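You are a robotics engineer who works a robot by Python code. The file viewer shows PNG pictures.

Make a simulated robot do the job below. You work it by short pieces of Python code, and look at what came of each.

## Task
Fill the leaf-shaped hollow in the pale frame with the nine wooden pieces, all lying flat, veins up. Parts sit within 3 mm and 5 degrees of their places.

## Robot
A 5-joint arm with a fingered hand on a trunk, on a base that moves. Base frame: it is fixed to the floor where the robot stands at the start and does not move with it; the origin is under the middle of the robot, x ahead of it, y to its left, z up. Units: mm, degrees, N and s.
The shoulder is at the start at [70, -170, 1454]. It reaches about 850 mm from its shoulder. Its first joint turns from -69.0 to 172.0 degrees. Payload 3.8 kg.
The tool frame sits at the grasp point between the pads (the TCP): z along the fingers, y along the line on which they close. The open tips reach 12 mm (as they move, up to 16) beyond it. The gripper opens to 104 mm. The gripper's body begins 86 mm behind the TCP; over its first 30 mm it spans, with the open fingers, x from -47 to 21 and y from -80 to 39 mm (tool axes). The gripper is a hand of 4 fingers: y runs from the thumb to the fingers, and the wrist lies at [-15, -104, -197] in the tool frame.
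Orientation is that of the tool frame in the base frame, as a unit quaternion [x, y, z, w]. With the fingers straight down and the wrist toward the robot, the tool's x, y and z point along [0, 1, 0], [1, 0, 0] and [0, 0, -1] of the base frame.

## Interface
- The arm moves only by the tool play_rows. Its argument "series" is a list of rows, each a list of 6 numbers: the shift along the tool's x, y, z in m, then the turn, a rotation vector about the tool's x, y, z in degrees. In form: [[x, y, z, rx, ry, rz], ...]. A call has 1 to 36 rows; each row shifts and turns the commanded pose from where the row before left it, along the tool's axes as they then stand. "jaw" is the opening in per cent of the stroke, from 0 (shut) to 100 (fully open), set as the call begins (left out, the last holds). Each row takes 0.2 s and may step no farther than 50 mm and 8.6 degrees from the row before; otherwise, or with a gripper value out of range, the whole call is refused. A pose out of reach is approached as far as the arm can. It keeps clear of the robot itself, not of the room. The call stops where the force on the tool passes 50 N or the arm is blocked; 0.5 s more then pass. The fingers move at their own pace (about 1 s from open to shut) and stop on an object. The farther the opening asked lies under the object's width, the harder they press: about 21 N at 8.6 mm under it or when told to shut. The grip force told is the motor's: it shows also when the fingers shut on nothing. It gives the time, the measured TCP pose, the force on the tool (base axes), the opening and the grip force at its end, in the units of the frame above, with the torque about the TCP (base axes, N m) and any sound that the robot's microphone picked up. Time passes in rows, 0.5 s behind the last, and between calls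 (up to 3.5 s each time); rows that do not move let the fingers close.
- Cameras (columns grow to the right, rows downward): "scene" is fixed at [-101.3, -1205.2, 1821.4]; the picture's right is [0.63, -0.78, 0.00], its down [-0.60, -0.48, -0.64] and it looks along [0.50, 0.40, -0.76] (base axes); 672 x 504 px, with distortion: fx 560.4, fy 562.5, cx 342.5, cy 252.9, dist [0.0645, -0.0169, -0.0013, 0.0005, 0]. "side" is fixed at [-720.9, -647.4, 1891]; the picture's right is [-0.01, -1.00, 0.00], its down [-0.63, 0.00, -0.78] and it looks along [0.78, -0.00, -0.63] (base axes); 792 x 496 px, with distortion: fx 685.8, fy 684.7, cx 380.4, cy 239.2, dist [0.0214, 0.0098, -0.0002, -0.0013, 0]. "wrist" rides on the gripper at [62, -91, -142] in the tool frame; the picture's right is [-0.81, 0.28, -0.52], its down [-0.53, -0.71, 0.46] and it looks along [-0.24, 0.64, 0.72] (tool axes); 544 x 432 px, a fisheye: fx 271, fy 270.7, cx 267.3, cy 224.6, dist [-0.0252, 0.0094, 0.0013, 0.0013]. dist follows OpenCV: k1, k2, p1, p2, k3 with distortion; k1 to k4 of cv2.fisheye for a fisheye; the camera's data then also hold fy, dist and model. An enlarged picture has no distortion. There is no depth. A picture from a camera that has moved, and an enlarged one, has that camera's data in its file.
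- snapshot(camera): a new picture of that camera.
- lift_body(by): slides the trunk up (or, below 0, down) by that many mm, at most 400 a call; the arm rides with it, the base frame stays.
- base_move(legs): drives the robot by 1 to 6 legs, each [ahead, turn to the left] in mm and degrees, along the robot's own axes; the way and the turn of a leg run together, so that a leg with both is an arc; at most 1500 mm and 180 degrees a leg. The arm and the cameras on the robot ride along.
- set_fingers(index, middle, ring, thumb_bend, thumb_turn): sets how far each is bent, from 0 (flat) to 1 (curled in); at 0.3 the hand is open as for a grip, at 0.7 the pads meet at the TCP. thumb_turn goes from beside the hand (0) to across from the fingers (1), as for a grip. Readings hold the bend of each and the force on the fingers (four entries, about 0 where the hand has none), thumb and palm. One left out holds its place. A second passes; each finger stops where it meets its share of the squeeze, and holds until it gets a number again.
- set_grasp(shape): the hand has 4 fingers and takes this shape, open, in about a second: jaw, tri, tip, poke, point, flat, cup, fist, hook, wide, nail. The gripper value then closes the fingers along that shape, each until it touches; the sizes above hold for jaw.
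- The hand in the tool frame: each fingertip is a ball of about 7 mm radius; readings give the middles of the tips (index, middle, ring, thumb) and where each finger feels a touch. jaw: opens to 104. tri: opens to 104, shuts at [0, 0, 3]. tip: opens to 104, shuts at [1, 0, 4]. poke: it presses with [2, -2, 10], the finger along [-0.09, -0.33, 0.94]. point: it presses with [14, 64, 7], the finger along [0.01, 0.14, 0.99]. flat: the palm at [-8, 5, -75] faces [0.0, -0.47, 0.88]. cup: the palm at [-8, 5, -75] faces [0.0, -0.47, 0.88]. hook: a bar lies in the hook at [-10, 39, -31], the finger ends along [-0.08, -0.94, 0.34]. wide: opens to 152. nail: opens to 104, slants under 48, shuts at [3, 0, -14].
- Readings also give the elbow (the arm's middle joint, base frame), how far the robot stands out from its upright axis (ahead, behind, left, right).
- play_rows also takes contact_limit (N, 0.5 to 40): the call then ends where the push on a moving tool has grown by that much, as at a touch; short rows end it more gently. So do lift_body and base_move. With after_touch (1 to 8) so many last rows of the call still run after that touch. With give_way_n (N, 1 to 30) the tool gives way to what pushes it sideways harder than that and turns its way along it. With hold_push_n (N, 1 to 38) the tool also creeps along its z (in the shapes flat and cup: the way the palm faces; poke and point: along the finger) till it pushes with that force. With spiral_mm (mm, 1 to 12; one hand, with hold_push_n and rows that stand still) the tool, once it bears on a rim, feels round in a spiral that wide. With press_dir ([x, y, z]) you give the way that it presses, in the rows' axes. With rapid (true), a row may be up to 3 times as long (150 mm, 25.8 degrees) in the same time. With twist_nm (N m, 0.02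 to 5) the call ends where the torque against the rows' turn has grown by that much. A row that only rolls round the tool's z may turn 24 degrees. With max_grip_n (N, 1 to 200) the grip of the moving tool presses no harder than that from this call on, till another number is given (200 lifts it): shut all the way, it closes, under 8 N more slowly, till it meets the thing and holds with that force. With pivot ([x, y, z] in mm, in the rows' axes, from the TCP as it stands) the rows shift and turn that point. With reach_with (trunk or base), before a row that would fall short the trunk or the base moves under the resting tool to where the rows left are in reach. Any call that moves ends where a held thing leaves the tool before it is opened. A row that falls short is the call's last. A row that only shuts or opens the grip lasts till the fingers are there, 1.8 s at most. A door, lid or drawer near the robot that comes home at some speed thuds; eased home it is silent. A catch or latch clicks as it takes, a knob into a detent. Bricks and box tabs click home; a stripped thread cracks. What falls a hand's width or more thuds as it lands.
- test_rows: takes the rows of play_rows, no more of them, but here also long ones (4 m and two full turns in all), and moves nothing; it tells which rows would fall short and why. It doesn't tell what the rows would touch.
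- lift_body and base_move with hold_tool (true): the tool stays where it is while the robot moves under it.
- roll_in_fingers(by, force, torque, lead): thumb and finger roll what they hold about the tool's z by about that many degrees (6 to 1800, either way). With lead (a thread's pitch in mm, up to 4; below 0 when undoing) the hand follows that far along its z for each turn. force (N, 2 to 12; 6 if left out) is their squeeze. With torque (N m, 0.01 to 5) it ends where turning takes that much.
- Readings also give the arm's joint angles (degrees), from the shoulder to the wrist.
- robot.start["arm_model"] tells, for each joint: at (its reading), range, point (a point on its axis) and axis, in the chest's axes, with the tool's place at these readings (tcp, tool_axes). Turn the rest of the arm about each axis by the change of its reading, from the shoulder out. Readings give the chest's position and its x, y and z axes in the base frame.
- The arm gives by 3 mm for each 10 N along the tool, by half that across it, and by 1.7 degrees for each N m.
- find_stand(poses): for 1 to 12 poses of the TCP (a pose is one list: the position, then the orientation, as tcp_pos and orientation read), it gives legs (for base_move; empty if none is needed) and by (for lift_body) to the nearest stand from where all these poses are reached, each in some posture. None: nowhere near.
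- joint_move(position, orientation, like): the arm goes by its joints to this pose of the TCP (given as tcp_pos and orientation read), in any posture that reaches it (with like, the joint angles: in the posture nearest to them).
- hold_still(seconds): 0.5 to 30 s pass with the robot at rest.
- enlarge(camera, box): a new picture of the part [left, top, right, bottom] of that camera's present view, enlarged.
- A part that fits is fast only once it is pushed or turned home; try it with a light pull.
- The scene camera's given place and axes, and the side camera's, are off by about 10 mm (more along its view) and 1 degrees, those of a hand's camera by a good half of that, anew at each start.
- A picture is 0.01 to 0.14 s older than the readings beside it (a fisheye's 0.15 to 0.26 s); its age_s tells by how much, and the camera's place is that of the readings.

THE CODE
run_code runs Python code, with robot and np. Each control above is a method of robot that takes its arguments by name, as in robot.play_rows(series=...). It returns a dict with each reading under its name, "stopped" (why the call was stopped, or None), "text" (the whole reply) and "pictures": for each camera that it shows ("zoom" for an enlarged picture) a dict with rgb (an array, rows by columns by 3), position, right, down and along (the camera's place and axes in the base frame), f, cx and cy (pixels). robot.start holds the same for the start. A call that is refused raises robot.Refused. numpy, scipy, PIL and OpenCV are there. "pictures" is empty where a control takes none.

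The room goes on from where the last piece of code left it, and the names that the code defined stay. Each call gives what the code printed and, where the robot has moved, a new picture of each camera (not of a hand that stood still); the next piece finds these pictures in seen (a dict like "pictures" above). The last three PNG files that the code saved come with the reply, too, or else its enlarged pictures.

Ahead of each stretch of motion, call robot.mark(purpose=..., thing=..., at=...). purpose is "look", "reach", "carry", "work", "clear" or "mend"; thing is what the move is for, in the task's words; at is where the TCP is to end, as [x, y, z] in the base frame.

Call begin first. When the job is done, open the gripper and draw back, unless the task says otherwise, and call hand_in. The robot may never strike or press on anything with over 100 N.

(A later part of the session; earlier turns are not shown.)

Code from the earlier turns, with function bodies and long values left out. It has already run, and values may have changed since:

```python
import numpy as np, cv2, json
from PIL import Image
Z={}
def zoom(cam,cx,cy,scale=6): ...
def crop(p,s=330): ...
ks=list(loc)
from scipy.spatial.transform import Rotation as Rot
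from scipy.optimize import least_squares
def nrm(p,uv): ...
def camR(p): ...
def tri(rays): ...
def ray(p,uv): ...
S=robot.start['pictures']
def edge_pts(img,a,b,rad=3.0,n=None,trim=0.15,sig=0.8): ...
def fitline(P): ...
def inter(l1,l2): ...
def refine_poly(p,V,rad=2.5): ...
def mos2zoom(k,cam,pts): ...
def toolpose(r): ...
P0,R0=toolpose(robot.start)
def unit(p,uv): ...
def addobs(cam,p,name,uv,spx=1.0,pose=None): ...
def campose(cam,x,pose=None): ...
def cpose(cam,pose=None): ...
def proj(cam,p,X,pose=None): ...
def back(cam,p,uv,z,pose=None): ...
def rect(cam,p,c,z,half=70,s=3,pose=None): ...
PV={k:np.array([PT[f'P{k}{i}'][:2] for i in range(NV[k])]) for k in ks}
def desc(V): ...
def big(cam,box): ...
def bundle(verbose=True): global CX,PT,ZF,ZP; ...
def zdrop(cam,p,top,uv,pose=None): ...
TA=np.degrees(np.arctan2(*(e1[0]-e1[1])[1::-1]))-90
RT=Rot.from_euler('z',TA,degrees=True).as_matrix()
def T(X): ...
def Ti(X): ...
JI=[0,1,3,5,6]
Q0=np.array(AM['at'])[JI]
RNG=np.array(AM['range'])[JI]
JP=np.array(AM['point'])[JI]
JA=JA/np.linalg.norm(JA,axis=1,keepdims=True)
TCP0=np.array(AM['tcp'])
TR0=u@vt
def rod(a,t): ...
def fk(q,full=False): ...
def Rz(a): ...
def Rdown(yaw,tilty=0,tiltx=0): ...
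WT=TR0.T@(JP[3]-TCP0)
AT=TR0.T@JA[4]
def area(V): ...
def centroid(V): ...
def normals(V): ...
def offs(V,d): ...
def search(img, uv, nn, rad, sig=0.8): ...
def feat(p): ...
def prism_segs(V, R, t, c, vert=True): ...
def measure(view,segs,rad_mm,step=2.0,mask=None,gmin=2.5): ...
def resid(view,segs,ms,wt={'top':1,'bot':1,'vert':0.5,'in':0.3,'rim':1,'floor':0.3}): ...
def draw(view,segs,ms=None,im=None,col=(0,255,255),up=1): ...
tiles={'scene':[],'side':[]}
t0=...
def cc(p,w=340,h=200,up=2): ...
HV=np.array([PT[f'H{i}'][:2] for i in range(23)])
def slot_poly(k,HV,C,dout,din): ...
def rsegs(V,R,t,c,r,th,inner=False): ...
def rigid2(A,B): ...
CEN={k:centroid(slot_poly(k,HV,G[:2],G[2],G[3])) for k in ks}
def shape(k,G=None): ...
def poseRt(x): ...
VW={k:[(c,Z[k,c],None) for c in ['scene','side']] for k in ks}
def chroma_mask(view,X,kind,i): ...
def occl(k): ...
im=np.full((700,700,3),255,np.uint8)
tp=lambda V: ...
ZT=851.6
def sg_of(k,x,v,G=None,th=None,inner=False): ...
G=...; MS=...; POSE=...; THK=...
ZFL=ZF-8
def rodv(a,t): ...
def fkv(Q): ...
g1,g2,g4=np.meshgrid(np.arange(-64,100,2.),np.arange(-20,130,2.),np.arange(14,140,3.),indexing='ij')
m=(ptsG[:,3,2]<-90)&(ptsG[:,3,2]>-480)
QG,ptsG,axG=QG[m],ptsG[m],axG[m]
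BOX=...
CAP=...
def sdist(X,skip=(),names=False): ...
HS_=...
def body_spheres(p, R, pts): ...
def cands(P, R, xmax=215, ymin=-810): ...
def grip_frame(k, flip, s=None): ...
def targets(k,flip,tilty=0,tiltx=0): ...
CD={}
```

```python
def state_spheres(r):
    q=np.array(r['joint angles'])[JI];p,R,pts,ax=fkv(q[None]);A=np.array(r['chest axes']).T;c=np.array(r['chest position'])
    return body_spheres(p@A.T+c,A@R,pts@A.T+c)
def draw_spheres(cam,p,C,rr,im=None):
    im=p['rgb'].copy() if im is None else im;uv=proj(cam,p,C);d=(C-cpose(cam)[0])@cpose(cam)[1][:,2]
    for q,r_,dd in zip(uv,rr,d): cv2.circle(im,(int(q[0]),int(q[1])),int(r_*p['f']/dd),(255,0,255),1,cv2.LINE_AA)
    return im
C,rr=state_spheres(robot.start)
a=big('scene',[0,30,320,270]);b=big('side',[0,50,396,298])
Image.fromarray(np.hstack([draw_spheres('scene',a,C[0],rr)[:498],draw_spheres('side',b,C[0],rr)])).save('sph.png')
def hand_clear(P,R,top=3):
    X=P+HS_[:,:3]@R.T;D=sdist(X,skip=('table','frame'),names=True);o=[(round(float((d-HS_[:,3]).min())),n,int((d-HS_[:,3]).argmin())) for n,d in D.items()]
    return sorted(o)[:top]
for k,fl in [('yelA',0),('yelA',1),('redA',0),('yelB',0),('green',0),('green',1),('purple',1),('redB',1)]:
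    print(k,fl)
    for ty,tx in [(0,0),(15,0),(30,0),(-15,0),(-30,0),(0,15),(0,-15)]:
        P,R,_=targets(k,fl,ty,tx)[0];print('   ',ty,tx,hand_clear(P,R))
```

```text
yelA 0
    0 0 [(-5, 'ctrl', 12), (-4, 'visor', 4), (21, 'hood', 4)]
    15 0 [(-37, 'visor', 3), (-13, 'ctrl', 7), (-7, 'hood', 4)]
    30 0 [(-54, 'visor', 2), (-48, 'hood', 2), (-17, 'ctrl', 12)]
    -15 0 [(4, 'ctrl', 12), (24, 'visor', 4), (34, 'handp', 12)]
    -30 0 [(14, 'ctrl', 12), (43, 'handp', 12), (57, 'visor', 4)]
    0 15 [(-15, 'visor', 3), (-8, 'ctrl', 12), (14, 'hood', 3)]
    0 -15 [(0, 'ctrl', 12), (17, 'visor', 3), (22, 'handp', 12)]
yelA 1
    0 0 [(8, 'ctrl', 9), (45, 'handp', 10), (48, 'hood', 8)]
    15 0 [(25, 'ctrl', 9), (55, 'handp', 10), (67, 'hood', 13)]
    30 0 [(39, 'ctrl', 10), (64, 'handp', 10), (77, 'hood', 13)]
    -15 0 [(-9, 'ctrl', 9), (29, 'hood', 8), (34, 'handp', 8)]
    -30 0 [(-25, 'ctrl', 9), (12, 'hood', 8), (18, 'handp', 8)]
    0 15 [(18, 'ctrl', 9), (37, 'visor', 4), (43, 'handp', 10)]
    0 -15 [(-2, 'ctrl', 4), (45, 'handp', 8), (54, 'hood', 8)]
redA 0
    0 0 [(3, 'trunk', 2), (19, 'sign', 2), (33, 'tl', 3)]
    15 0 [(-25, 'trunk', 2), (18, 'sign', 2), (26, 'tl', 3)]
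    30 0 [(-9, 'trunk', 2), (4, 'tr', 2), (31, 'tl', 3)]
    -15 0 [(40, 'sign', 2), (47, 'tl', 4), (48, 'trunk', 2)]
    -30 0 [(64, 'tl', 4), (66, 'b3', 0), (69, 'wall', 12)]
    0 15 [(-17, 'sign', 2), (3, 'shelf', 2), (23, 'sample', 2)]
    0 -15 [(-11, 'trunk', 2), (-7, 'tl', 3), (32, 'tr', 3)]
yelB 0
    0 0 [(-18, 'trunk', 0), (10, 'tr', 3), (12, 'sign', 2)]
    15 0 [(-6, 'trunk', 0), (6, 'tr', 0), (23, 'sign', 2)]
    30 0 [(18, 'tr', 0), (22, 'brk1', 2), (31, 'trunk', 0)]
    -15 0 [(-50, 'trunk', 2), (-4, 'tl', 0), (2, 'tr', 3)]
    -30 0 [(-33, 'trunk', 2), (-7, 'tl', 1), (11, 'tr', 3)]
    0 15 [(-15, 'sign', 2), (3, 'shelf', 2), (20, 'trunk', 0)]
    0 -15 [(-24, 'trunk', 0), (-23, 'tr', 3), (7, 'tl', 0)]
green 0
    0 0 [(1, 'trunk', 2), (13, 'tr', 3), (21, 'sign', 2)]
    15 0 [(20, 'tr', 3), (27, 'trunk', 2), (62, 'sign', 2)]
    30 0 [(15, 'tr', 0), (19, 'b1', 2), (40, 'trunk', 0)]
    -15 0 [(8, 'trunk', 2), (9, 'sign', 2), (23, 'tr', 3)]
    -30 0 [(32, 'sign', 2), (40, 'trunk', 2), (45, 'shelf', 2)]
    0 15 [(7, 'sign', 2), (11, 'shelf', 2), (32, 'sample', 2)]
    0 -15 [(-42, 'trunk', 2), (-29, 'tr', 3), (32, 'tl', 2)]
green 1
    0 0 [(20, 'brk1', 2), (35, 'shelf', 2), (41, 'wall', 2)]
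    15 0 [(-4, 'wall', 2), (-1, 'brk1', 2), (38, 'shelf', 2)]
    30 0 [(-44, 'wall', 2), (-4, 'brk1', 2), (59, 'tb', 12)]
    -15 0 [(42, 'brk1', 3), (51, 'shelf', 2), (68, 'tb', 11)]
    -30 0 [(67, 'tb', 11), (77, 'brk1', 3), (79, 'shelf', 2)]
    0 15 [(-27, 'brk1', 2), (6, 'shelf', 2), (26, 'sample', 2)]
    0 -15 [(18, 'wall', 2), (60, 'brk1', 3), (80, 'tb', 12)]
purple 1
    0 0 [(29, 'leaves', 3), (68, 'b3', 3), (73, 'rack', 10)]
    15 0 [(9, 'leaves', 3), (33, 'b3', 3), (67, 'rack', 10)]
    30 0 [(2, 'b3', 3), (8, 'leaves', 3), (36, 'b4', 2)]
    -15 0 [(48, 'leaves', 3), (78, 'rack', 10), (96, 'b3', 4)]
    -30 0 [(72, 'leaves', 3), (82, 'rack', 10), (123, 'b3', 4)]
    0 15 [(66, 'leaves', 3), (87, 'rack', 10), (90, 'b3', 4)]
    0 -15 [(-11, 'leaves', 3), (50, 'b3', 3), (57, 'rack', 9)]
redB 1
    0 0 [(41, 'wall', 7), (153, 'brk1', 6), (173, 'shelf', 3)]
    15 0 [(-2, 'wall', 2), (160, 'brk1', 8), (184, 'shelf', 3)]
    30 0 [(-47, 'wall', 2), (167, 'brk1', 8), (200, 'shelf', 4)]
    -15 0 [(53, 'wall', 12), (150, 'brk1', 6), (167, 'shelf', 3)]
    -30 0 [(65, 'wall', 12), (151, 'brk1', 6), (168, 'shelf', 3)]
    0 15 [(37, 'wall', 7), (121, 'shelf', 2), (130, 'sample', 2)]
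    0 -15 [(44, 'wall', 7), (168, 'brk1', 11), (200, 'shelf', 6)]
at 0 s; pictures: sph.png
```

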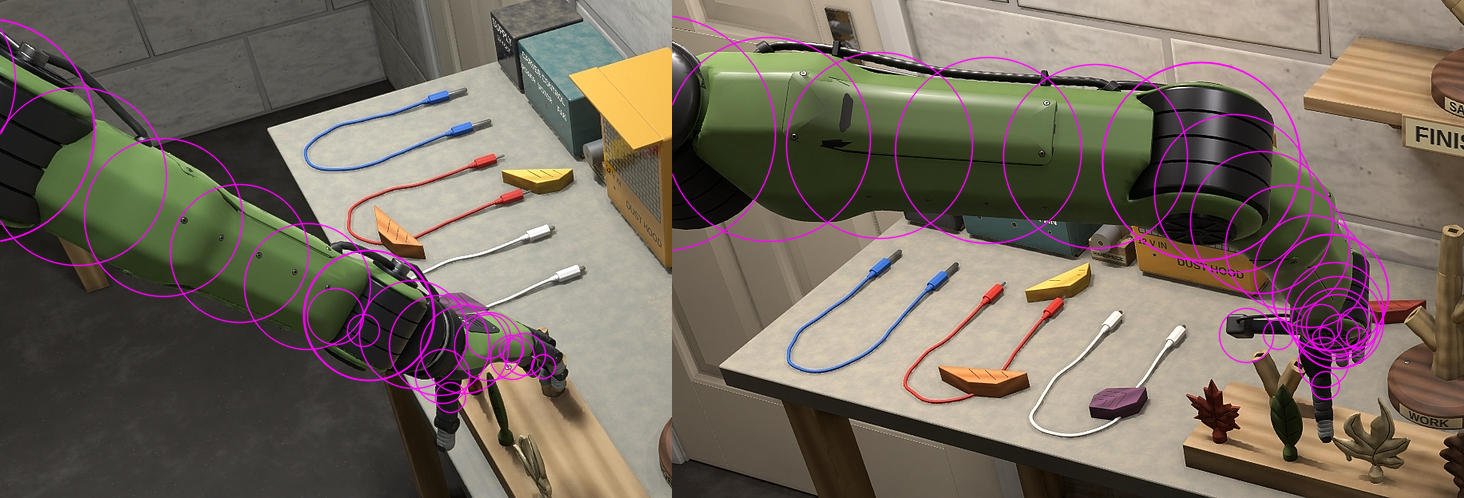

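```python
for rows_ in ([[0,0,0.01,0,0,0]]*12,[[0,0,-0.01,0,0,0]]*12,[[0,0.01,0,0,0,0]]*12,[[0,0,0,0,0,5]]*12):
    r=robot.test_rows(series=rows_);print(rows_[0],r['text'],'\n')
print(r.keys())
(P,R,_),_=targets('purple',1)
q=Rot.from_matrix(RT@R).as_quat()
print(robot.find_stand(poses=[[*Ti(P),*q]])['text'])
print('ctrl',T(back('scene',a,[(583,162),(530,118),(492,89)],ZT)))
h0=back('scene',a,(583,162),ZT)[0];print(zdrop('scene',a,h0,(574,107)))
print('handp',T(back('side',Z['yelA','side'],mos2zoom('yelA','side',[(296,97),(240,85),(282,50)]),ZT)))
```

```text
[0, 0, 0.01, 0, 0, 0] would fall short: row 1, 2, 3, 4, 5, 6, 7, 8, 9, 10, 11, 12 (row 1: the arm can't take that pose from this posture; short by 9.0 mm and 0.0 degrees; no clear posture reaches the last pose from here; it does with the base 200.0 mm ahead and 0.0 to the left; with reach_with the robot looks for a place from which the rows are in reach)
fingertips at the last pose, as now bent (base frame): [[409.0, -555.0, 883.0], [410.0, -572.0, 882.0], [410.0, -589.0, 886.0], [292.0, -561.0, 884.0]] 

[0, 0, -0.01, 0, 0, 0] would fall short: row 1, 2, 3, 4, 5, 6, 7, 8, 9, 10, 11, 12 (row 1: the arm can't take that pose from this posture; short by 10.0 mm and 0.0 degrees; no clear posture reaches the last pose from here; with reach_with the robot looks for a place from which the rows are in reach)
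fingertips at the last pose, as now bent (base frame): [[409.0, -555.0, 1123.0], [410.0, -572.0, 1122.0], [410.0, -589.0, 1126.0], [292.0, -561.0, 1124.0]] 

[0, 0.01, 0, 0, 0, 0] would fall short: row 1, 2, 3, 4, 5, 6, 7, 8, 9, 10, 11, 12 (row 1: the arm can't take that pose from this posture; short by 8.0 mm and 0.0 degrees; the last pose is in reach with the trunk moved by -100.0 mm; with reach_with the robot looks for a place from which the rows are in reach)
fingertips at the last pose, as now bent (base frame): [[529.0, -555.0, 1003.0], [530.0, -572.0, 1002.0], [530.0, -589.0, 1006.0], [412.0, -561.0, 1004.0]] 

[0, 0, 0, 0, 0, 5] would fall short: row 3, 12 (row 3: the arm can't take that pose from this posture; short by 2.0 mm and 5.0 degrees; no clear posture reaches the last pose from here; it does with the tool turned by [-15.0, 26.0, 0.0] degrees about the base axes; with reach_with the robot looks for a place from which the rows are in reach)
fingertips at the last pose, as now bent (base frame): [[385.0, -609.0, 1003.0], [371.0, -618.0, 1002.0], [356.0, -626.0, 1006.0], [321.0, -510.0, 1004.0]] 

dict_keys(['stopped', 'text', 'would fall short', 'fingertips at the last pose, as now bent (base frame)', 'pictures'])
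legs: [[300.0, 0.0]]
by: -100.0
ctrl [[845.03 109.66 851.6 ]
 [823.59 240.16 851.6 ]
 [804.59 334.35 851.6 ]]
(array([ 825.98, -201.81,  937.39]), [np.float64(2.0952356663369165), np.float64(2.0952356663369116)])
handp [[846.29  94.5  851.6 ]
 [845.92 122.91 851.6 ]
 [876.97 120.33 851.6 ]]
at 0 s; pictures: scene, wrist, side
```

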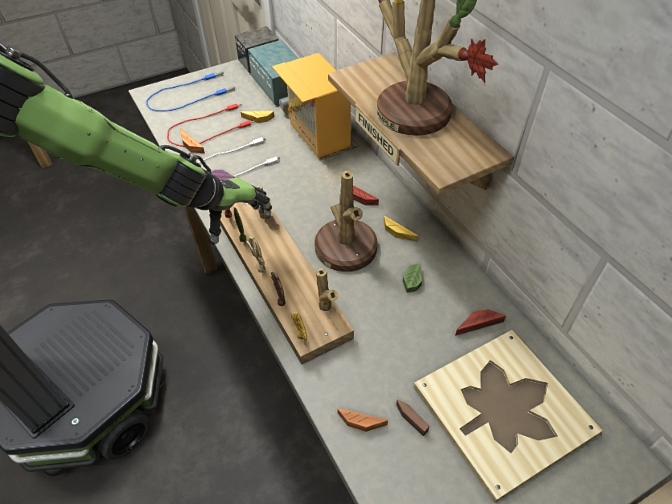

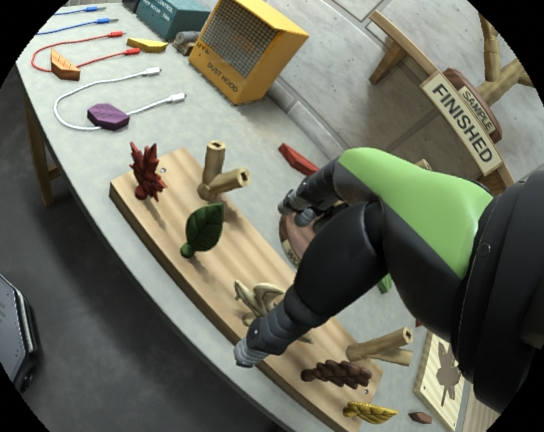

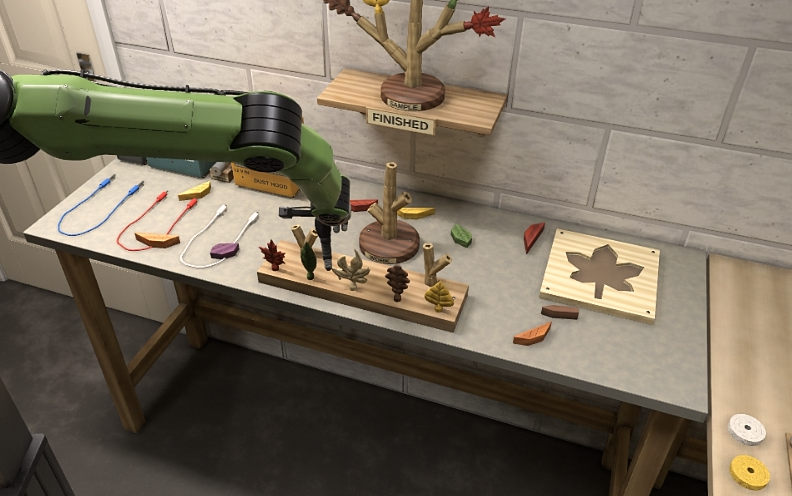

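```python
BOX['ctrl']=([843,106,850],[985,400,945]);BOX['handp']=([843,30,850],[945,96,905])
HS_[0]=[67,-95,-150,22];HS_[2,3]=44;HS_[3,3]=42
def rel_rows(poses,P,R):
    out=[]
    for p2,R2 in poses:
        out.append([*(R.T@(p2-P)/1000),*np.degrees(Rot.from_matrix(R.T@R2).as_rotvec())]);P,R=p2,R2
    return [[float(v) for v in r] for r in out]
def ik(P,R,q0,z0=None,fixz=False):
    # P,R in a frame under the chest (robot frame, z absolute). returns q, chest z
    q=np.array(q0,float);z=P[2]-fk(q)[0][2] if z0 is None else z0
    for it in range(40):
        p,R1,pts,ax=fk(q,True);e=np.r_[P-p-[0,0,z],np.degrees(Rot.from_matrix(R@R1.T).as_rotvec())]
        if abs(e).max()<1e-4: return q,z
        J=np.zeros((6,6));J[:3,:5]=np.cross(ax,p-pts).T*np.pi/180;J[3:,:5]=ax.T;J[2,5]=1
        d=np.linalg.lstsq(J,e,rcond=1e-6)[0];d*=min(1,12/abs(d[:5]).max(),60/(abs(d[5])+1e-9));q=q+d[:5];z+=d[5]
    return None,None
SH=JP[1].copy();SH[1]=-169.2
q4t=np.linspace(2,144,300);_v=fkv(np.c_[0*q4t,0*q4t,q4t,0*q4t,0*q4t])[2][:,3]-SH;_d=np.linalg.norm(_v,axis=1)
def ik_all(P,R,B):
    # all solutions for stand B=(x,y,h) (table frame): rows like cands()
    Rh=Rz(B[2]);Pr=Rh.T@(P-[B[0],B[1],0]);Rr=Rh.T@R;w=Pr+Rr@WT-SH*[1,1,0];a=Rr@AT
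    zz=np.arange(-480,-60,3.);W=np.c_[np.full(len(zz),w[0]),np.full(len(zz),w[1]),zz];d=np.linalg.norm(W,axis=1)
    q4=np.interp(-d,-_d,q4t);vx=np.interp(q4,q4t,_v[:,0]);vz=np.interp(q4,q4t,_v[:,2]);s=w[1]/vz;ok=(d<_d[0])&(d>_d[-1])&(abs(s)<=1);sols=[];br=[]
    for b in(0,1):
        q2=np.arcsin(np.clip(s,-1,1));q2=np.pi-q2 if b else q2
        q1=np.arctan2(w[0],-zz)-np.arctan2(vx,-vz*np.cos(q2));q1=(q1+np.pi)%(2*np.pi)-np.pi
        e=np.c_[-np.sin(q2)*np.sin(q1),-np.cos(q2),np.sin(q2)*np.cos(q1)];f=e@a;br.append((q1,q2,f))
        for i in np.where(ok[:-1]&ok[1:]&(f[:-1]*f[1:]<0))[0]: sols.append([np.degrees(q1[i]),np.degrees(q2[i]),q4[i]])
    for i in np.where(ok[:-1]!=ok[1:])[0]:
        i=i if ok[i] else i+1
        if abs(s[i])>0.97 and br[0][2][i]*br[1][2][i]<0: sols.append([np.degrees(br[0][0][i]+br[1][0][i])/2,90,q4[i]])
    out=[]
    for s3 in sols:
        if not(-72<s3[0]<170 and -26<s3[1]<150): continue
        q=np.r_[s3,0,0];_,_,_,ax=fk(q,True);q[3]=np.degrees(np.arctan2(np.cross(ax[4],a)@ax[3],ax[4]@a));R1=fk(q)[1]
        q[4]=np.degrees(np.arctan2(np.cross(R1[:,0],Rr[:,0])@a,R1[:,0]@Rr[:,0]));q,z=ik(Pr,Rr,q)
        if q is None: continue
        out.append(np.r_[B,z,q,quality(B,z,q)])
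    return np.array(out).reshape(-1,13)
def spheres(B,z,Q):
    Q=np.atleast_2d(Q);n=len(Q);B=np.broadcast_to(B,(n,3));z=np.broadcast_to(z,(n,));p,R,pts,ax=fkv(Q);Rh=rodv([0,0,1],np.radians(B[:,2]));o=np.c_[B[:,:2],z]
    p=np.einsum('nij,nj->ni',Rh,p)+o;R=Rh@R;pts=np.einsum('nij,nkj->nki',Rh,pts)+o[:,None]
    return (*body_spheres(p,R,pts),p,R)
def quality(B,z,q):
    p,R1,pts,ax=fk(q,True);J=np.zeros((6,6));J[:3,:5]=np.cross(ax,p-pts).T*np.pi/180;J[3:,:5]=ax.T;J[2,5]=1;Ji=np.linalg.inv(J)
    C,rr,_,_=spheres(B,z,q)
    return [np.minimum(q-RNG[:,0],RNG[:,1]-q).min(),np.hypot(*Ji[5,:2]),np.linalg.norm(Ji[5,3:]),(sdist(C,skip=('table','frame'))-rr).min()]
print(ik_all(T(P0),RT.T@R0,[0,0,-TA]))
pa,Ra=fk(Q0)
for qb in ([-30,70,60,10,60],[20,5,60,-20,10],[-60,60,100,-30,120],[-20,100,50,40,30]):
    ps=[fk(Q0+(np.array(qb)-Q0)*s) for s in np.linspace(0,1,25)[1:]]
    print(qb,robot.test_rows(series=rel_rows(ps,pa,Ra))['text'][:260])
```

```text
[[   0.      0.     21.19 1453.57  -53.01   88.62   82.15    7.86   88.62   12.99    0.8     1.77   43.95]]
[-30, 70, 60, 10, 60] every row is in reach
fingertips at the last pose, as now bent (base frame): [[413.0, -708.0, 1027.0], [411.0, -724.0, 1032.0], [407.0, -738.0, 1041.0], [299.0, -704.0, 1000.0]]
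[20, 5, 60, -20, 10] every row is in reach
fingertips at the last pose, as now bent (base frame): [[718.0, -211.0, 950.0], [717.0, -228.0, 948.0], [713.0, -245.0, 951.0], [610.0, -202.0, 905.0]]
[-60, 60, 100, -30, 120] every row is in reach
fingertips at the last pose, as now bent (base frame): [[193.0, -521.0, 878.0], [179.0, -529.0, 874.0], [164.0, -538.0, 875.0], [131.0, -424.0, 904.0]]
[-20, 100, 50, 40, 30] every row is in reach
fingertips at the last pose, as now bent (base frame): [[553.0, -690.0, 1362.0], [560.0, -696.0, 1376.0], [562.0, -699.0, 1393.0], [477.0, -779.0, 1361.0]]
at 0 s; pictures: scene, wrist, side
```

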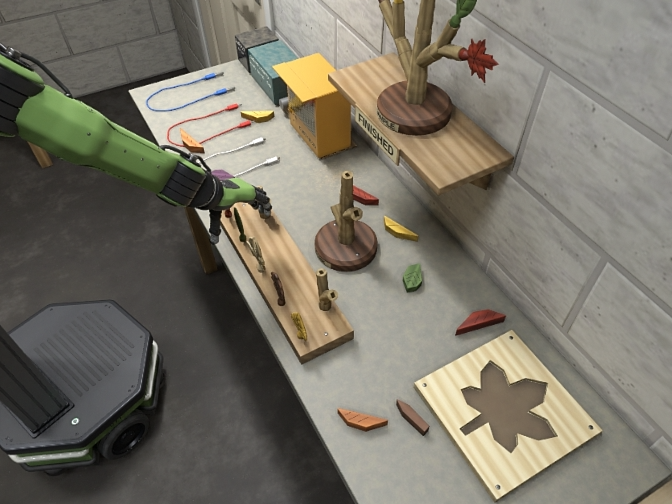

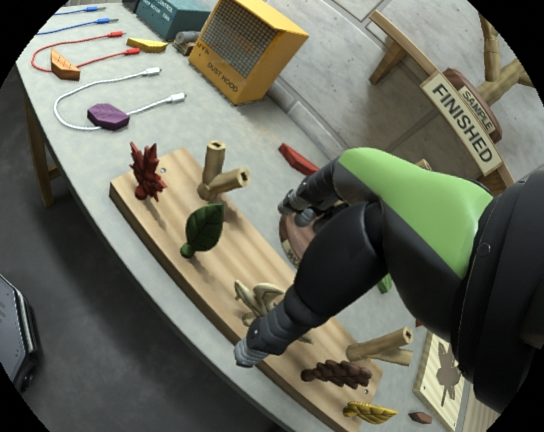

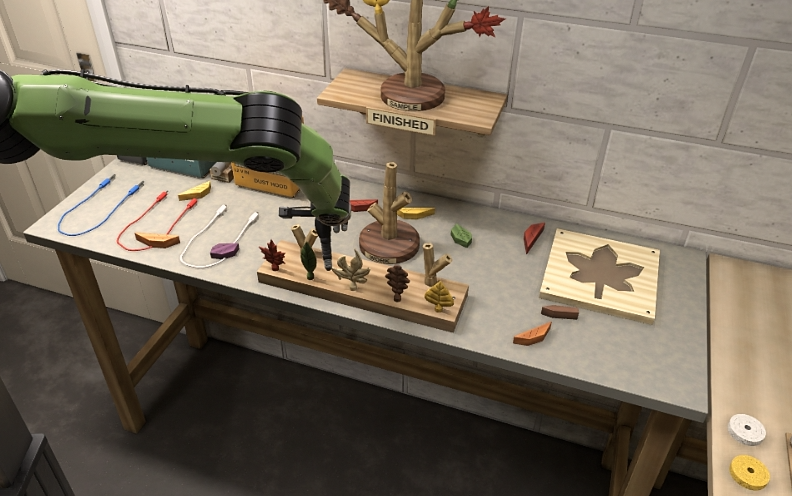

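```python
def pair_grip(k,i,j,shift=0.0):
    # thumb on edge j, finger on edge i; line through the centroid shifted along tool x
    V=shape(k);N=normals(V);y=N[i]-N[j];y/=np.linalg.norm(y);x=np.array([-y[1],y[0]]);o=x*shift;n=len(V)
    ti=(V[i]-o)@N[i]/(y@N[i]);tj=(V[j]-o)@N[j]/(y@N[j]);a=o+y*ti;b=o+y*tj
    def along(p,e): t=V[(e+1)%n]-V[e];L=np.linalg.norm(t);return (p-V[e])@t/L,L
    return dict(k=k,c=(a+b)/2,yaw=np.degrees(np.arctan2(y[1],y[0])),w=ti-tj,fing=np.round(along(a,i),1),thumb=np.round(along(b,j),1),skew=np.degrees(np.arccos(y@N[i])),a=a,b=b,i=i,j=j)
def tg(g,ty=0,tx=0):
    k=g['k'];x=POSE[k];pk=np.r_[x[:2]+Rz(x[3])[:2,:2]@g['c'],x[2]+3];pl=np.r_[CEN[k]+g['c'],ZFL+THK[k]+8]
    return (T(pk),Rdown(g['yaw']+x[3]-TA,ty,tx)),(T(pl),Rdown(g['yaw']-TA,ty,tx))
wrap=lambda a:(a+180)%360-180
for k in ks:
    prs={'green':[(0,3),(1,4),(2,5)],'purple':[(0,3),(1,4),(2,5)],'stem':[(1,3)]}.get(k,[(0,2)])
    for i,j in prs+[p[::-1] for p in prs]:
        g=pair_grip(k,i,j);txt=f"{k} {i}{j} w{g['w']:.1f} f{g['fing']} t{g['thumb']} skew{g['skew']:.0f} pick {wrap(g['yaw']+POSE[k][3]-TA):.0f} place {wrap(g['yaw']-TA):.0f}"
        for ty in(-30,-15,0,15,30):
            a,b=tg(g,ty);txt+=f' |{ty}: {hand_clear(*a)[0][0]},{hand_clear(*b)[0][0]}'
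        print(txt)
```

```text
yelA 02 w28.9 f[52.6 98.6] t[24.6 29.4] skew7 pick 70 place 155 |-30: 37,50 |-15: 26,29 |0: -1,7 |15: -36,-15 |30: -48,-35
yelA 20 w28.9 f[24.6 29.4] t[52.6 98.6] skew7 pick -110 place -25 |-30: -4,91 |-15: 13,96 |0: 31,102 |15: 49,106 |30: 63,111
orgA 02 w25.3 f[ 60.8 114. ] t[22.5 33.9] skew0 pick 14 place 89 |-30: 211,112 |-15: 208,101 |0: 206,75 |15: 185,25 |30: 134,-21
orgA 20 w25.3 f[22.5 33.9] t[ 60.8 114. ] skew0 pick -166 place -91 |-30: 75,-26 |-15: 93,4 |0: 109,40 |15: 124,81 |30: 149,124
purple 03 w53.6 f[24.2 27.7] t[20.8 20.3] skew3 pick -79 place -104 |-30: 66,37 |-15: 63,66 |0: 59,101 |15: 55,127 |30: 52,127
purple 14 w41.6 f[15.4 28.8] t[19.4 18.4] skew9 pick -123 place -147 |-30: 42,32 |-15: 56,51 |0: 75,71 |15: 80,94 |30: 85,92
purple 25 w39.3 f[ 1.2 29.4] t[15.7 45.6] skew6 pick -164 place 172 |-30: 49,78 |-15: 65,71 |0: 80,64 |15: 92,56 |30: 104,50
purple 30 w53.6 f[20.8 20.3] t[24.2 27.7] skew3 pick 101 place 76 |-30: 13,182 |-15: 21,171 |0: 22,159 |15: 36,128 |30: 48,83
purple 41 w41.6 f[19.4 18.4] t[15.4 28.8] skew9 pick 57 place 33 |-30: 74,156 |-15: 51,150 |0: 32,144 |15: 12,140 |30: 5,137
purple 52 w39.3 f[15.7 45.6] t[ 1.2 29.4] skew6 pick 16 place -8 |-30: 114,115 |-15: 90,146 |0: 58,157 |15: 23,158 |30: -17,160
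redA 02 w23.5 f[ 53.5 104.3] t[22.2 35.8] skew2 pick 25 place 38 |-30: 58,120 |-15: 45,113 |0: 7,107 |15: -16,102 |30: 3,98
redA 20 w23.5 f[22.2 35.8] t[ 53.5 104.3] skew2 pick -155 place -142 |-30: -49,-7 |-15: -34,11 |0: -35,33 |15: 7,59 |30: -9,85
yelB 02 w23.6 f[ 56.6 104.2] t[24.8 32.6] skew2 pick 18 place -147 |-30: -28,-28 |-15: -41,-8 |0: -17,12 |15: -5,34 |30: 24,57
yelB 20 w23.6 f[24.8 32.6] t[ 56.6 104.2] skew2 pick -162 place 33 |-30: -61,96 |-15: -46,90 |0: -30,85 |15: -14,80 |30: -2,77
green 03 w40.2 f[32.9 48.7] t[31.9 33.5] skew6 pick -23 place 10 |-30: -27,154 |-15: -4,152 |0: -4,150 |15: 26,149 |30: 52,126
green 14 w42.7 f[-1.8 18.6] t[12.5 31.2] skew7 pick -62 place -28 |-30: 39,149 |-15: 15,153 |0: 9,142 |15: 23,132 |30: 21,124
green 25 w57.6 f[-0.8 22. ] t[ 1.1 27.7] skew1 pick -104 place -71 |-30: -21,93 |-15: 8,121 |0: 15,138 |15: -7,132 |30: -38,126
green 30 w40.2 f[31.9 33.5] t[32.9 48.7] skew6 pick 157 place -170 |-30: 48,50 |-15: 15,58 |0: -31,68 |15: -27,77 |30: -28,85
green 41 w42.7 f[12.5 31.2] t[-1.8 18.6] skew7 pick 118 place 152 |-30: 69,108 |-15: 44,90 |0: 23,66 |15: 1,42 |30: -39,20
green 52 w57.6 f[ 1.1 27.7] t[-0.8 22. ] skew1 pick 76 place 109 |-30: 33,117 |-15: 59,147 |0: 49,118 |15: 48,70 |30: 27,26
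redB 02 w28.0 f[ 60.2 114.1] t[24.  33.4] skew3 pick -104 place -94 |-30: -77,-31 |-15: -48,-2 |0: -13,35 |15: -6,76 |30: 35,119
redB 20 w28.0 f[24.  33.4] t[ 60.2 114.1] skew3 pick 76 place 86 |-30: 68,109 |-15: 57,98 |0: 45,78 |15: 15,30 |30: -30,-16
stem 13 w16.4 f[17.  49.9] t[33.8 51. ] skew2 pick 13 place -88 |-30: 80,87 |-15: 109,116 |0: 149,153 |15: 187,174 |30: 192,153
stem 31 w16.4 f[33.8 51. ] t[17.  49.9] skew2 pick -167 place 92 |-30: 166,158 |-15: 177,182 |0: 161,176 |15: 129,125 |30: 109,79
orgB 02 w22.1 f[50.6 98.5] t[21.5 34.5] skew2 pick 45 place -35 |-30: 101,91 |-15: 108,123 |0: 116,128 |15: 123,134 |30: 130,140
orgB 20 w22.1 f[21.5 34.5] t[50.6 98.5] skew2 pick -135 place 145 |-30: 131,94 |-15: 112,66 |0: 80,37 |15: 47,8 |30: 12,-18
at 0 s; pictures: none, as the robot has not moved
```

```python
import time
def best_shift(k,i,j,m=7):
    for s in sorted(np.arange(-12,12.1,0.5),key=abs):
        g=pair_grip(k,i,j,s)
        if min(g['fing'][0],g['fing'][1]-g['fing'][0],g['thumb'][0],g['thumb'][1]-g['thumb'][0])>=m: g['shift']=s;return g
OPT={'purple52':(best_shift('purple',5,2),0),'purple41':(best_shift('purple',4,1),0),'green03':(best_shift('green',0,3),15),'green52':(best_shift('green',5,2,6) or pair_grip('green',5,2),0),
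'yelA20':(best_shift('yelA',2,0,9),20),'yelA02':(best_shift('yelA',0,2,9),-30),'yelB02':(best_shift('yelB',0,2,9),30),'redB20':(best_shift('redB',2,0,14),0),'orgB02':(best_shift('orgB',0,2),0),
'redA02':(best_shift('redA',0,2),-10),'orgA02':(best_shift('orgA',0,2),0),'stem13':(best_shift('stem',1,3),0),'stem31':(best_shift('stem',3,1),0)}
for n,(g,ty) in OPT.items(): print(n,g.get('shift'),g['fing'],g['thumb'],round(g['w'],1))
def okq(s,sm=1.6,mm=7,cl=12): return (s[:,9]>mm)&(s[:,10]<sm)&(s[:,12]>cl)&(s[:,3]<1420)
t0=time.time()
for n,(g,ty) in OPT.items():
    txt=n
    for j,(P,R) in enumerate(tg(g,ty)):
        c=cands(P,R,xmax=280,ymin=-780);CD[n,j]=c;ok=okq(c)
        txt+=f' | {len(c)} ok {ok.sum()}'+(f' x[{c[ok,0].min():.0f},{c[ok,0].max():.0f}] y[{c[ok,1].min():.0f},{c[ok,1].max():.0f}] h[{c[ok,2].min():.0f},{c[ok,2].max():.0f}] z[{c[ok,3].min():.0f},{c[ok,3].max():.0f}]' if ok.any() else '')
    print(txt)
print(time.time()-t0)
tiles=[]
for n in OPT:
  for j in (0,1):
    c=CD[n,j];c=c[okq(c)&(c[:,0]>170)];im=np.full((200,330,3),255,np.uint8)
    for y in range(-800,801,200): cv2.line(im,((800-y)//5,0),((800-y)//5,200),(0,0,0) if y==0 else(200,200,200))
    for h in range(-30,151,30): cv2.line(im,(0,160-h),(330,160-h),(0,0,0) if h==0 else(200,200,200))
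    for r in c: cv2.circle(im,(int((800-r[1])/5),int(160-r[2])),1,(255,0,0) if r[0]>230 else (0,0,255),-1)
    cv2.putText(im,n+(' place' if j else ' pick'),(5,15),0,.5,(0,0,0),1);tiles.append(im)
tiles+=[tiles[0]*0]*2
Image.fromarray(np.vstack([np.hstack(tiles[i*4:i*4+4]) for i in range(7)])).save('stands.png')
```

```text
purple52 6.0 [ 9.6 45.6] [ 7.2 29.4] 38.0
Traceback (most recent call last):
  File "code23", line 10, in <module>
    for n,(g,ty) in OPT.items(): print(n,g.get('shift'),g['fing'],g['thumb'],round(g['w'],1))
                                         ^^^^^
AttributeError: 'NoneType' object has no attribute 'get'
at 0 s; pictures: none, as the robot has not moved
```

```python
OPT={n:v for n,v in OPT.items() if v[0] is not None}
for n,(g,ty) in OPT.items(): print(n,g.get('shift'),g['fing'],g['thumb'],round(g['w'],1))
def okq(s,sm=1.6,mm=7,cl=12): return (s[:,9]>mm)&(s[:,10]<sm)&(s[:,12]>cl)&(s[:,3]<1420)
t0=time.time()
for n,(g,ty) in OPT.items():
    txt=n
    for j,(P,R) in enumerate(tg(g,ty)):
        c=cands(P,R,xmax=280,ymin=-780);CD[n,j]=c;ok=okq(c)
        txt+=f' | {len(c)} ok {ok.sum()}'+(f' x[{c[ok,0].min():.0f},{c[ok,0].max():.0f}] y[{c[ok,1].min():.0f},{c[ok,1].max():.0f}] h[{c[ok,2].min():.0f},{c[ok,2].max():.0f}] z[{c[ok,3].min():.0f},{c[ok,3].max():.0f}]' if ok.any() else '')
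    print(txt)
print(time.time()-t0)
def cloud(names):
  tiles=[]
  for n in names:
    for j in (0,1):
        c=CD[n,j];c=c[okq(c)&(c[:,0]>150)];im=np.full((200,330,3),255,np.uint8)
        for y in range(-800,801,200): cv2.line(im,((800-y)//5,0),((800-y)//5,200),(0,0,0) if y==0 else(200,200,200))
        for h in range(-30,151,30): cv2.line(im,(0,160-h),(330,160-h),(0,0,0) if h==0 else(200,200,200))
        for r in c[np.argsort(-c[:,0])]: cv2.circle(im,(int((800-r[1])/5),int(160-r[2])),1,(255,0,0) if r[0]>220 else (0,0,255),-1)
        cv2.putText(im,n+(' place' if j else ' pick'),(5,15),0,.5,(0,0,0),1);tiles.append(im)
  tiles+=[tiles[0]*0]*(-len(tiles)%4)
  Image.fromarray(np.vstack([np.hstack(tiles[i*4:i*4+4]) for i in range(len(tiles)//4)])).save('stands.png')
cloud(OPT)
```

```text
purple52 6.0 [ 9.6 45.6] [ 7.2 29.4] 38.0
green03 -5.5 [38.4 48.7] [26.4 33.5] 39.0
green52 None [ 1.1 27.7] [-0.8 22. ] 57.6
yelA20 4.5 [20.  29.4] [57.1 98.6] 27.7
yelA02 -4.5 [57.1 98.6] [20.  29.4] 27.7
yelB02 1.5 [ 58.1 104.2] [23.3 32.6] 23.5
redB20 -5.0 [19.  33.4] [ 65.2 114.1] 27.5
orgB02 0.0 [50.6 98.5] [21.5 34.5] 22.1
redA02 0.0 [ 53.5 104.3] [22.2 35.8] 23.5
orgA02 0.0 [ 60.8 114. ] [22.5 33.9] 25.3
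stem13 0.0 [17.  49.9] [33.8 51. ] 16.4
stem31 0.0 [33.8 51. ] [17.  49.9] 16.4
purple52 | 42401 ok 6519 x[-219,280] y[-754,580] h[-20,152] z[1160,1420] | 15471 ok 1442 x[21,280] y[-777,-247] h[-31,87] z[1176,1420]
green03 | 25341 ok 3214 x[9,280] y[-780,-19] h[-26,110] z[1150,1420] | 1121 ok 689 x[2,280] y[-779,-451] h[3,71] z[1165,1420]
green52 | 2938 ok 1701 x[84,280] y[-780,-213] h[16,104] z[1160,1420] | 437 ok 36 x[172,280] y[-780,-679] h[14,32] z[1202,1245]
yelA20 | 3273 ok 365 x[31,279] y[-123,752] h[5,81] z[1339,1420] | 13422 ok 2553 x[32,280] y[-780,-311] h[-22,88] z[1161,1419]
yelA02 | 42475 ok 9279 x[-93,280] y[-599,646] h[-0,132] z[1143,1420] | 581 ok 26 x[203,279] y[-779,-710] h[29,44] z[1199,1236]
yelB02 | 3671 ok 1931 x[77,280] y[-780,-93] h[21,108] z[1128,1420] | 921 ok 28 x[188,280] y[-616,-442] h[27,44] z[1393,1420]
redB20 | 1316 ok 730 x[155,280] y[-780,-425] h[26,94] z[1170,1420] | 1204 ok 282 x[168,280] y[-780,-594] h[24,87] z[1191,1417]
orgB02 | 7007 ok 3823 x[-225,280] y[-780,-197] h[-19,84] z[1162,1420] | 9088 ok 215 x[12,279] y[-778,-302] h[-9,60] z[1357,1420]
redA02 | 22077 ok 2523 x[56,280] y[-761,215] h[-10,145] z[1162,1420] | 1414 ok 921 x[17,280] y[-780,-443] h[3,75] z[1178,1419]
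orgA02 | 42588 ok 6407 x[-236,280] y[-647,751] h[-23,146] z[1165,1420] | 1127 ok 139 x[166,279] y[-780,-615] h[23,83] z[1196,1416]
stem13 | 11641 ok 3456 x[-139,280] y[-780,-230] h[-16,92] z[1163,1420] | 1407 ok 30 x[122,279] y[-638,-301] h[2,29] z[1395,1419]
stem31 | 671 ok 2 x[221,277] y[-401,-329] h[1,4] z[1418,1420] | 2403 ok 329 x[69,280] y[-780,-543] h[7,91] z[1195,1419]
34.65703749656677
at 0 s; pictures: stands.png
```

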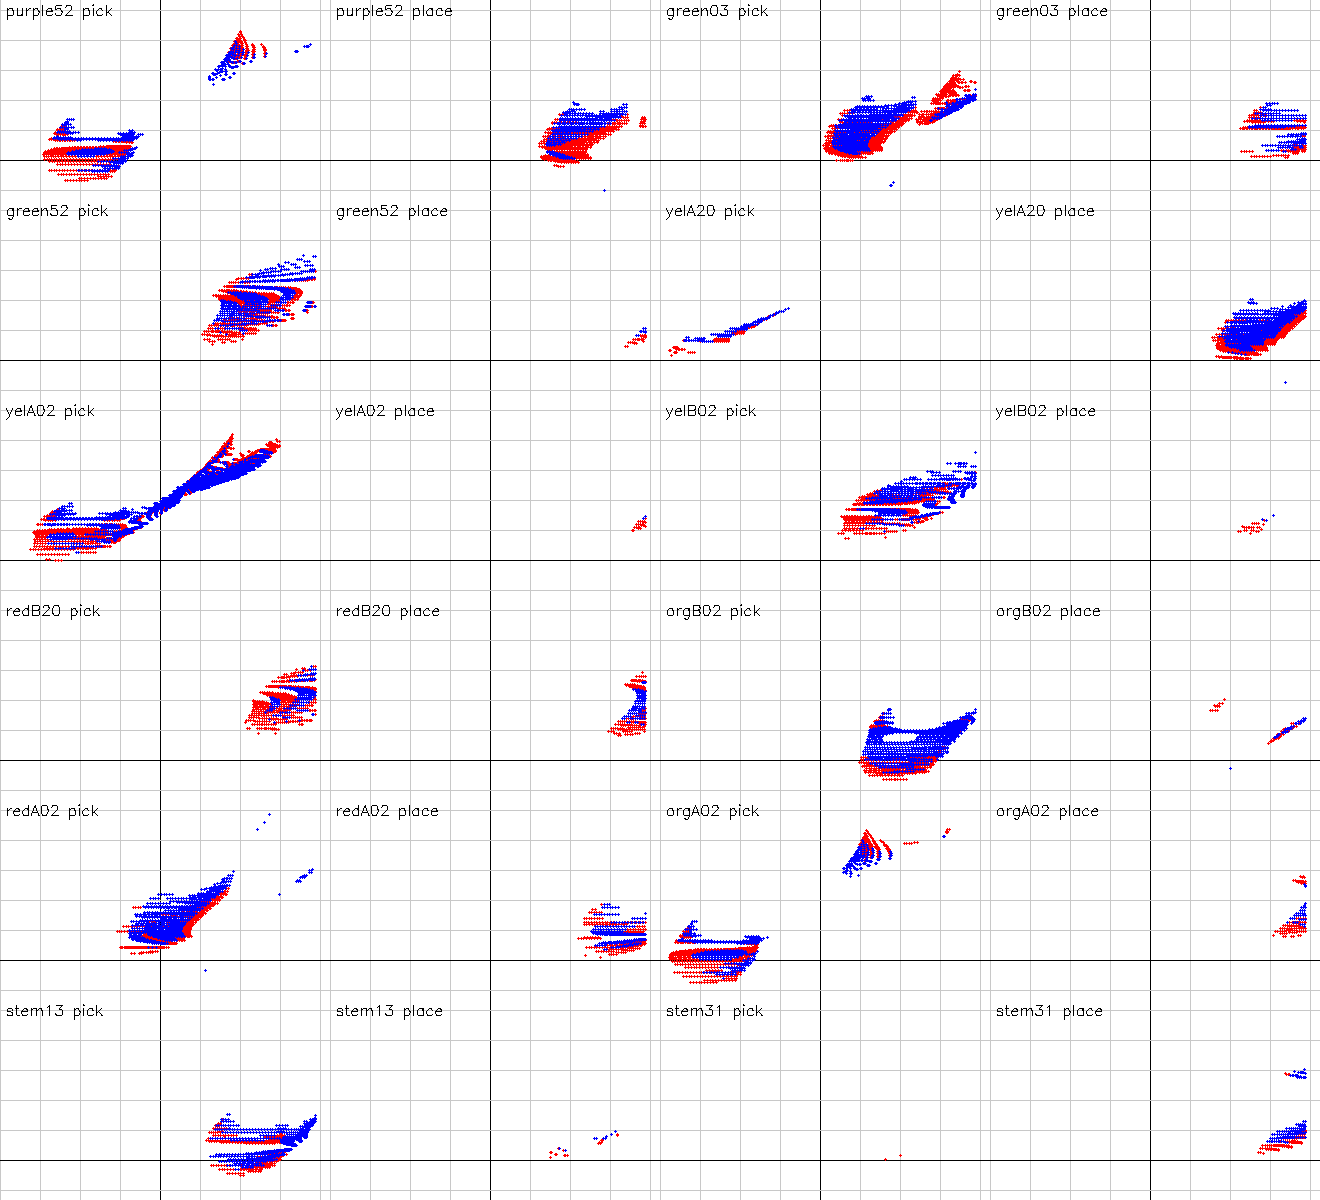

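```python
LOG=[]
def show(r,keys=('stopped','tcp_pos','contact_force','finger_gap','grasp_force','fingertips','finger forces','joint angles','robot x, y, heading','chest position')):
    print({k:r.get(k) for k in keys})
def rec(r,tag=''):
    global CUR
    CUR=r;LOG.append((tag,{k:v for k,v in r.items() if k!='pictures'}));return r
CUR=robot.start
g,_=OPT['purple52'];(P,R),_=tg(g,0)
robot.mark(purpose='reach',thing='purple piece',at=[float(v) for v in Ti(P)])
r=rec(robot.set_grasp(shape='tip'),'tip');print(r['text'])
for ty in range(-30,31,5):
    (P,R),_=tg(g,ty);print(ty,ik_all(P,R,[0,0,-TA]))
```

```text
clock: 0.9
tcp_pos: [350.8, -561.7, 1005.9]
orientation: [0.707, 0.707, 0.0, 0.0]
contact_force: [-0.2, 0.0, 0.2]
torque: [0.01, 0.03, 0.0]
finger_gap: 103.3
grasp_force: 0.0
shape: tip
bend: [0.31, 0.9, 0.92, 0.3, 0.97]
finger forces: [0.0, 0.0, 0.0, 0.0, 0.1, 0.1]
fingertips: [[1.1, 57.6, 2.4], [-9.6, -2.7, -43.2], [-25.5, -6.7, -49.9], [0.1, -58.7, 2.3]]
joint angles: [-53.0, 88.5, 0.0, 82.3, 0.0, 7.7, 88.5]
elbow: [80.2, -510.3, 1425.4]
trunk travel left (down, up): [-907.0, 33.0]
robot x, y, heading: [-1.4, 1.0, 0.0]
stands out: [418.0, 272.0, 309.0, 616.0]
chest position: [-0.3, -1.3, 1455.7]
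chest axes: [[1.0, 0.0, 0.0], [0.0, 1.0, 0.0003], [0.0, -0.0003, 1.0]]
-30 []
-25 []
-20 []
-15 [[   0.      0.     21.19 1292.11    7.82   17.04  107.59  -79.49    3.16   35.51    4.02   38.73   95.59]]
-10 [[   0.      0.     21.19 1476.14    6.88   12.63   71.9   -42.64    4.26   35.63    4.34   57.74   85.05]]
-5 []
0 [[   0.      0.     21.19 1211.66  -57.86  147.56  114.33  -29.95  151.71   -0.56    0.17   11.13   63.76]]
5 [[   0.      0.     21.19 1181.2   -51.5   141.92  115.36  -23.8   148.95    5.08    0.53    7.78   53.19]]
10 [[   0.      0.     21.19 1159.43  -46.87  136.9   115.19  -17.99  147.19   10.1     0.83    5.99   41.45]]
15 [[   0.      0.     21.19 1141.94  -43.19  132.35  114.4   -12.42  146.15   14.65    1.08    4.88   28.2 ]]
20 [[   0.      0.     21.19 1126.47  -40.09  128.19  113.25   -7.03  145.7    18.81    1.31    4.22   14.88]]
25 [[   0.      0.     21.19 1111.7   -37.33  124.38  111.89   -1.79  145.79   22.62    1.54    3.94    1.56]]
30 []
at 1 s; pictures: scene, wrist, side
```

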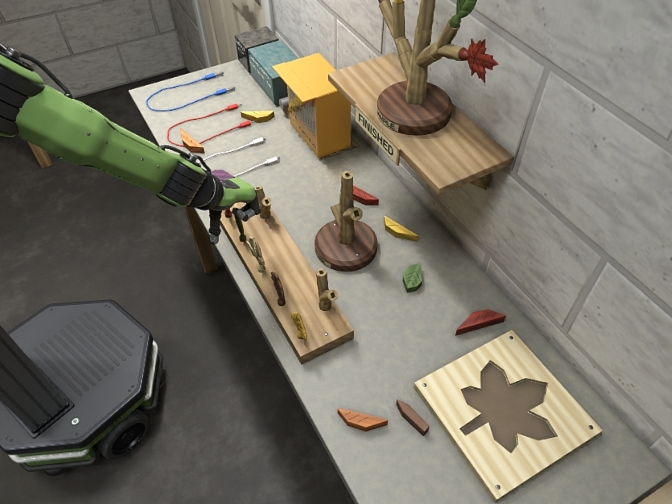

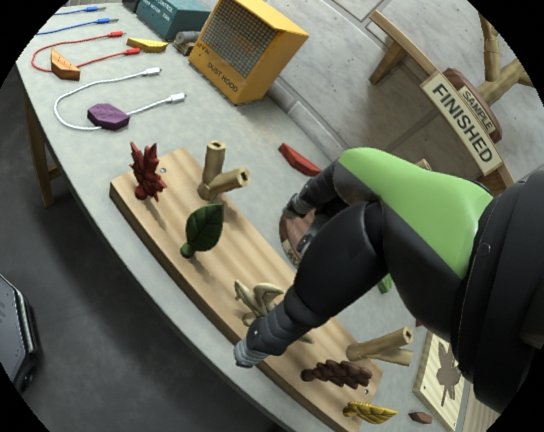

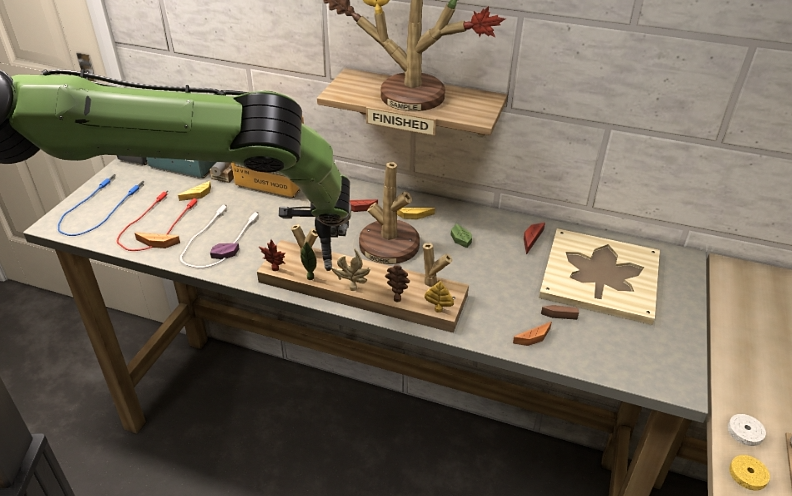

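```python
HS_=np.array([[67,-95,-150,22],[35,-85,-138,14],[-15,-104,-197,44],[-15,-71,-153,42],[-15,-50,-125,40],[-12,-25,-100,36],[-12,0,-85,30],[-30,12,-72,19],[5,15,-75,19],[0,-45,-75,24],[0,-38,-42,14],[-11,15,-45,19],[-28,10,-48,19],[3,33,-40,12]],float)
GR={'purple':[best_shift('purple',5,2)],'green':[best_shift('green',0,3)],'yelA':[best_shift('yelA',2,0,9),best_shift('yelA',0,2,9)],'yelB':[best_shift('yelB',0,2,9)],
'redB':[best_shift('redB',2,0,14)],'orgB':[best_shift('orgB',0,2)],'redA':[best_shift('redA',0,2)],'orgA':[best_shift('orgA',0,2),best_shift('orgA',2,0)],'stem':[best_shift('stem',1,3),best_shift('stem',3,1)]}
def stand_table(B,tys=range(-30,36,10),verbose=True,names=ks):
    out={}
    for k in names:
        for gi,g in enumerate(GR[k]):
            pk=[];pl=[]
            for ty in tys:
                a,b=tg(g,ty)
                if hand_clear(*a)[0][0]<12: continue
                s=ik_all(*b,B);s=s[okq(s,2.5,6)&(s[:,3]>1130)]
                if len(s): pl.append((ty,round(s[:,10].min(),1)))
                s=ik_all(*a,B);s=s[okq(s,99,5)&(s[:,3]>1130)]
                if len(s): pk.append(ty)
            out[k,gi]=(pk,pl)
            if verbose and (pk or pl): print('  ',k,gi,'pick',pk,'place',[(a,float(b)) for a,b in pl])
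    return out
t0=time.time()
for B in [(200,-720,45),(240,-740,40),(240,-760,55),(200,-600,35),(240,-650,45),(240,-560,30)]:
    print(B);stand_table(B)
print(time.time()-t0)
```

```text
(200, -720, 45)
   yelA 0 pick [] place [(20, 0.8)]
   orgA 0 pick [] place [(-30, 0.9), (-20, 1.0), (-10, 1.1), (0, 1.4), (10, 2.2)]
   orgA 1 pick [] place [(30, 0.8)]
   purple 0 pick [] place [(-30, 1.0), (-20, 0.9), (10, 1.6)]
   redA 0 pick [] place [(-10, 0.9)]
   green 0 pick [20, 30] place [(30, 0.9)]
   redB 0 pick [-30, -20, -10, 0, 10] place [(-30, 0.9), (-20, 0.9), (-10, 1.1), (0, 1.3), (10, 1.9)]
   stem 0 pick [] place [(30, 0.9)]
   stem 1 pick [] place [(-20, 0.6)]
   orgB 0 pick [10] place [(-30, 1.9), (-20, 1.2)]
(240, -740, 40)
   yelA 0 pick [] place [(-10, 1.2), (20, 0.4)]
   orgA 0 pick [] place [(-30, 0.8), (-20, 0.8), (-10, 0.9), (0, 1.1), (10, 1.4)]
   orgA 1 pick [] place [(20, 1.3), (30, 1.2)]
   purple 0 pick [] place [(-20, 1.2), (-10, 1.1), (10, 1.4)]
   redA 0 pick [] place [(-20, 1.6), (-10, 0.9)]
   green 0 pick [] place [(30, 0.8)]
   redB 0 pick [-30, -20, -10, 0] place [(-30, 0.9), (-20, 0.8), (-10, 0.9), (0, 1.0), (10, 1.3)]
   stem 0 pick [] place [(20, 1.3), (30, 1.3)]
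   stem 1 pick [] place [(-30, 0.6), (-20, 0.5)]
   orgB 0 pick [0] place [(-10, 1.5), (0, 1.2), (20, 1.2)]
(240, -760, 55)
   orgA 0 pick [] place [(-20, 0.7), (-10, 0.8)]
   purple 0 pick [] place [(-30, 0.9)]
   green 0 pick [20, 30] place []
   redB 0 pick [-30, -20, -10, 0, 10] place [(-20, 0.7), (-10, 0.7), (0, 0.8)]
(200, -600, 35)
   yelA 0 pick [] place [(20, 0.8), (30, 1.4)]
   orgA 0 pick [] place [(-30, 1.3), (-20, 1.6), (-10, 2.2)]
   orgA 1 pick [] place [(-10, 2.1), (30, 0.7)]
   purple 0 pick [] place [(-30, 0.8), (10, 0.9), (20, 1.0)]
   redA 0 pick [] place [(-30, 1.6), (-20, 1.0), (-10, 1.0)]
   yelB 0 pick [] place [(30, 2.5)]
   green 0 pick [10, 20, 30] place [(10, 0.9), (20, 1.0), (30, 1.2)]
   redB 0 pick [-30, -20, -10] place [(-30, 1.2), (-20, 1.4), (-10, 1.8)]
   stem 0 pick [30] place [(30, 0.6)]
   stem 1 pick [] place [(-30, 0.7), (-20, 0.8)]
   orgB 0 pick [] place [(-30, 1.6), (-20, 1.1), (20, 0.7)]
(240, -650, 45)
   orgA 0 pick [] place [(-30, 0.9), (-20, 0.9), (-10, 1.1)]
   purple 0 pick [] place [(-30, 0.7)]
   green 0 pick [10, 20, 30] place []
   redB 0 pick [-30, -20, -10, 0, 10] place [(-30, 0.9), (-20, 0.9), (-10, 1.0)]
(240, -560, 30)
   yelA 0 pick [] place [(20, 0.9), (30, 1.3)]
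   orgA 0 pick [] place [(-30, 1.3), (-20, 1.5), (-10, 2.0)]
   orgA 1 pick [] place [(-10, 1.8), (30, 0.7)]
   purple 0 pick [] place [(-30, 0.7), (0, 0.8), (10, 1.0), (20, 1.0)]
   redA 0 pick [] place [(-30, 1.4), (-20, 1.0), (-10, 1.0)]
   yelB 0 pick [] place [(30, 2.0)]
   green 0 pick [20, 30] place [(10, 0.9), (20, 1.0), (30, 1.1)]
   redB 0 pick [-30, -20, -10, 0] place [(-30, 1.1), (-20, 1.3), (-10, 1.6)]
   stem 0 pick [30] place [(30, 0.6)]
   stem 1 pick [] place [(-30, 0.7), (-20, 0.8)]
   orgB 0 pick [] place [(-30, 1.5), (-20, 1.0), (20, 1.1)]
4.351426839828491
at 1 s; pictures: none, as the robot has not moved
```

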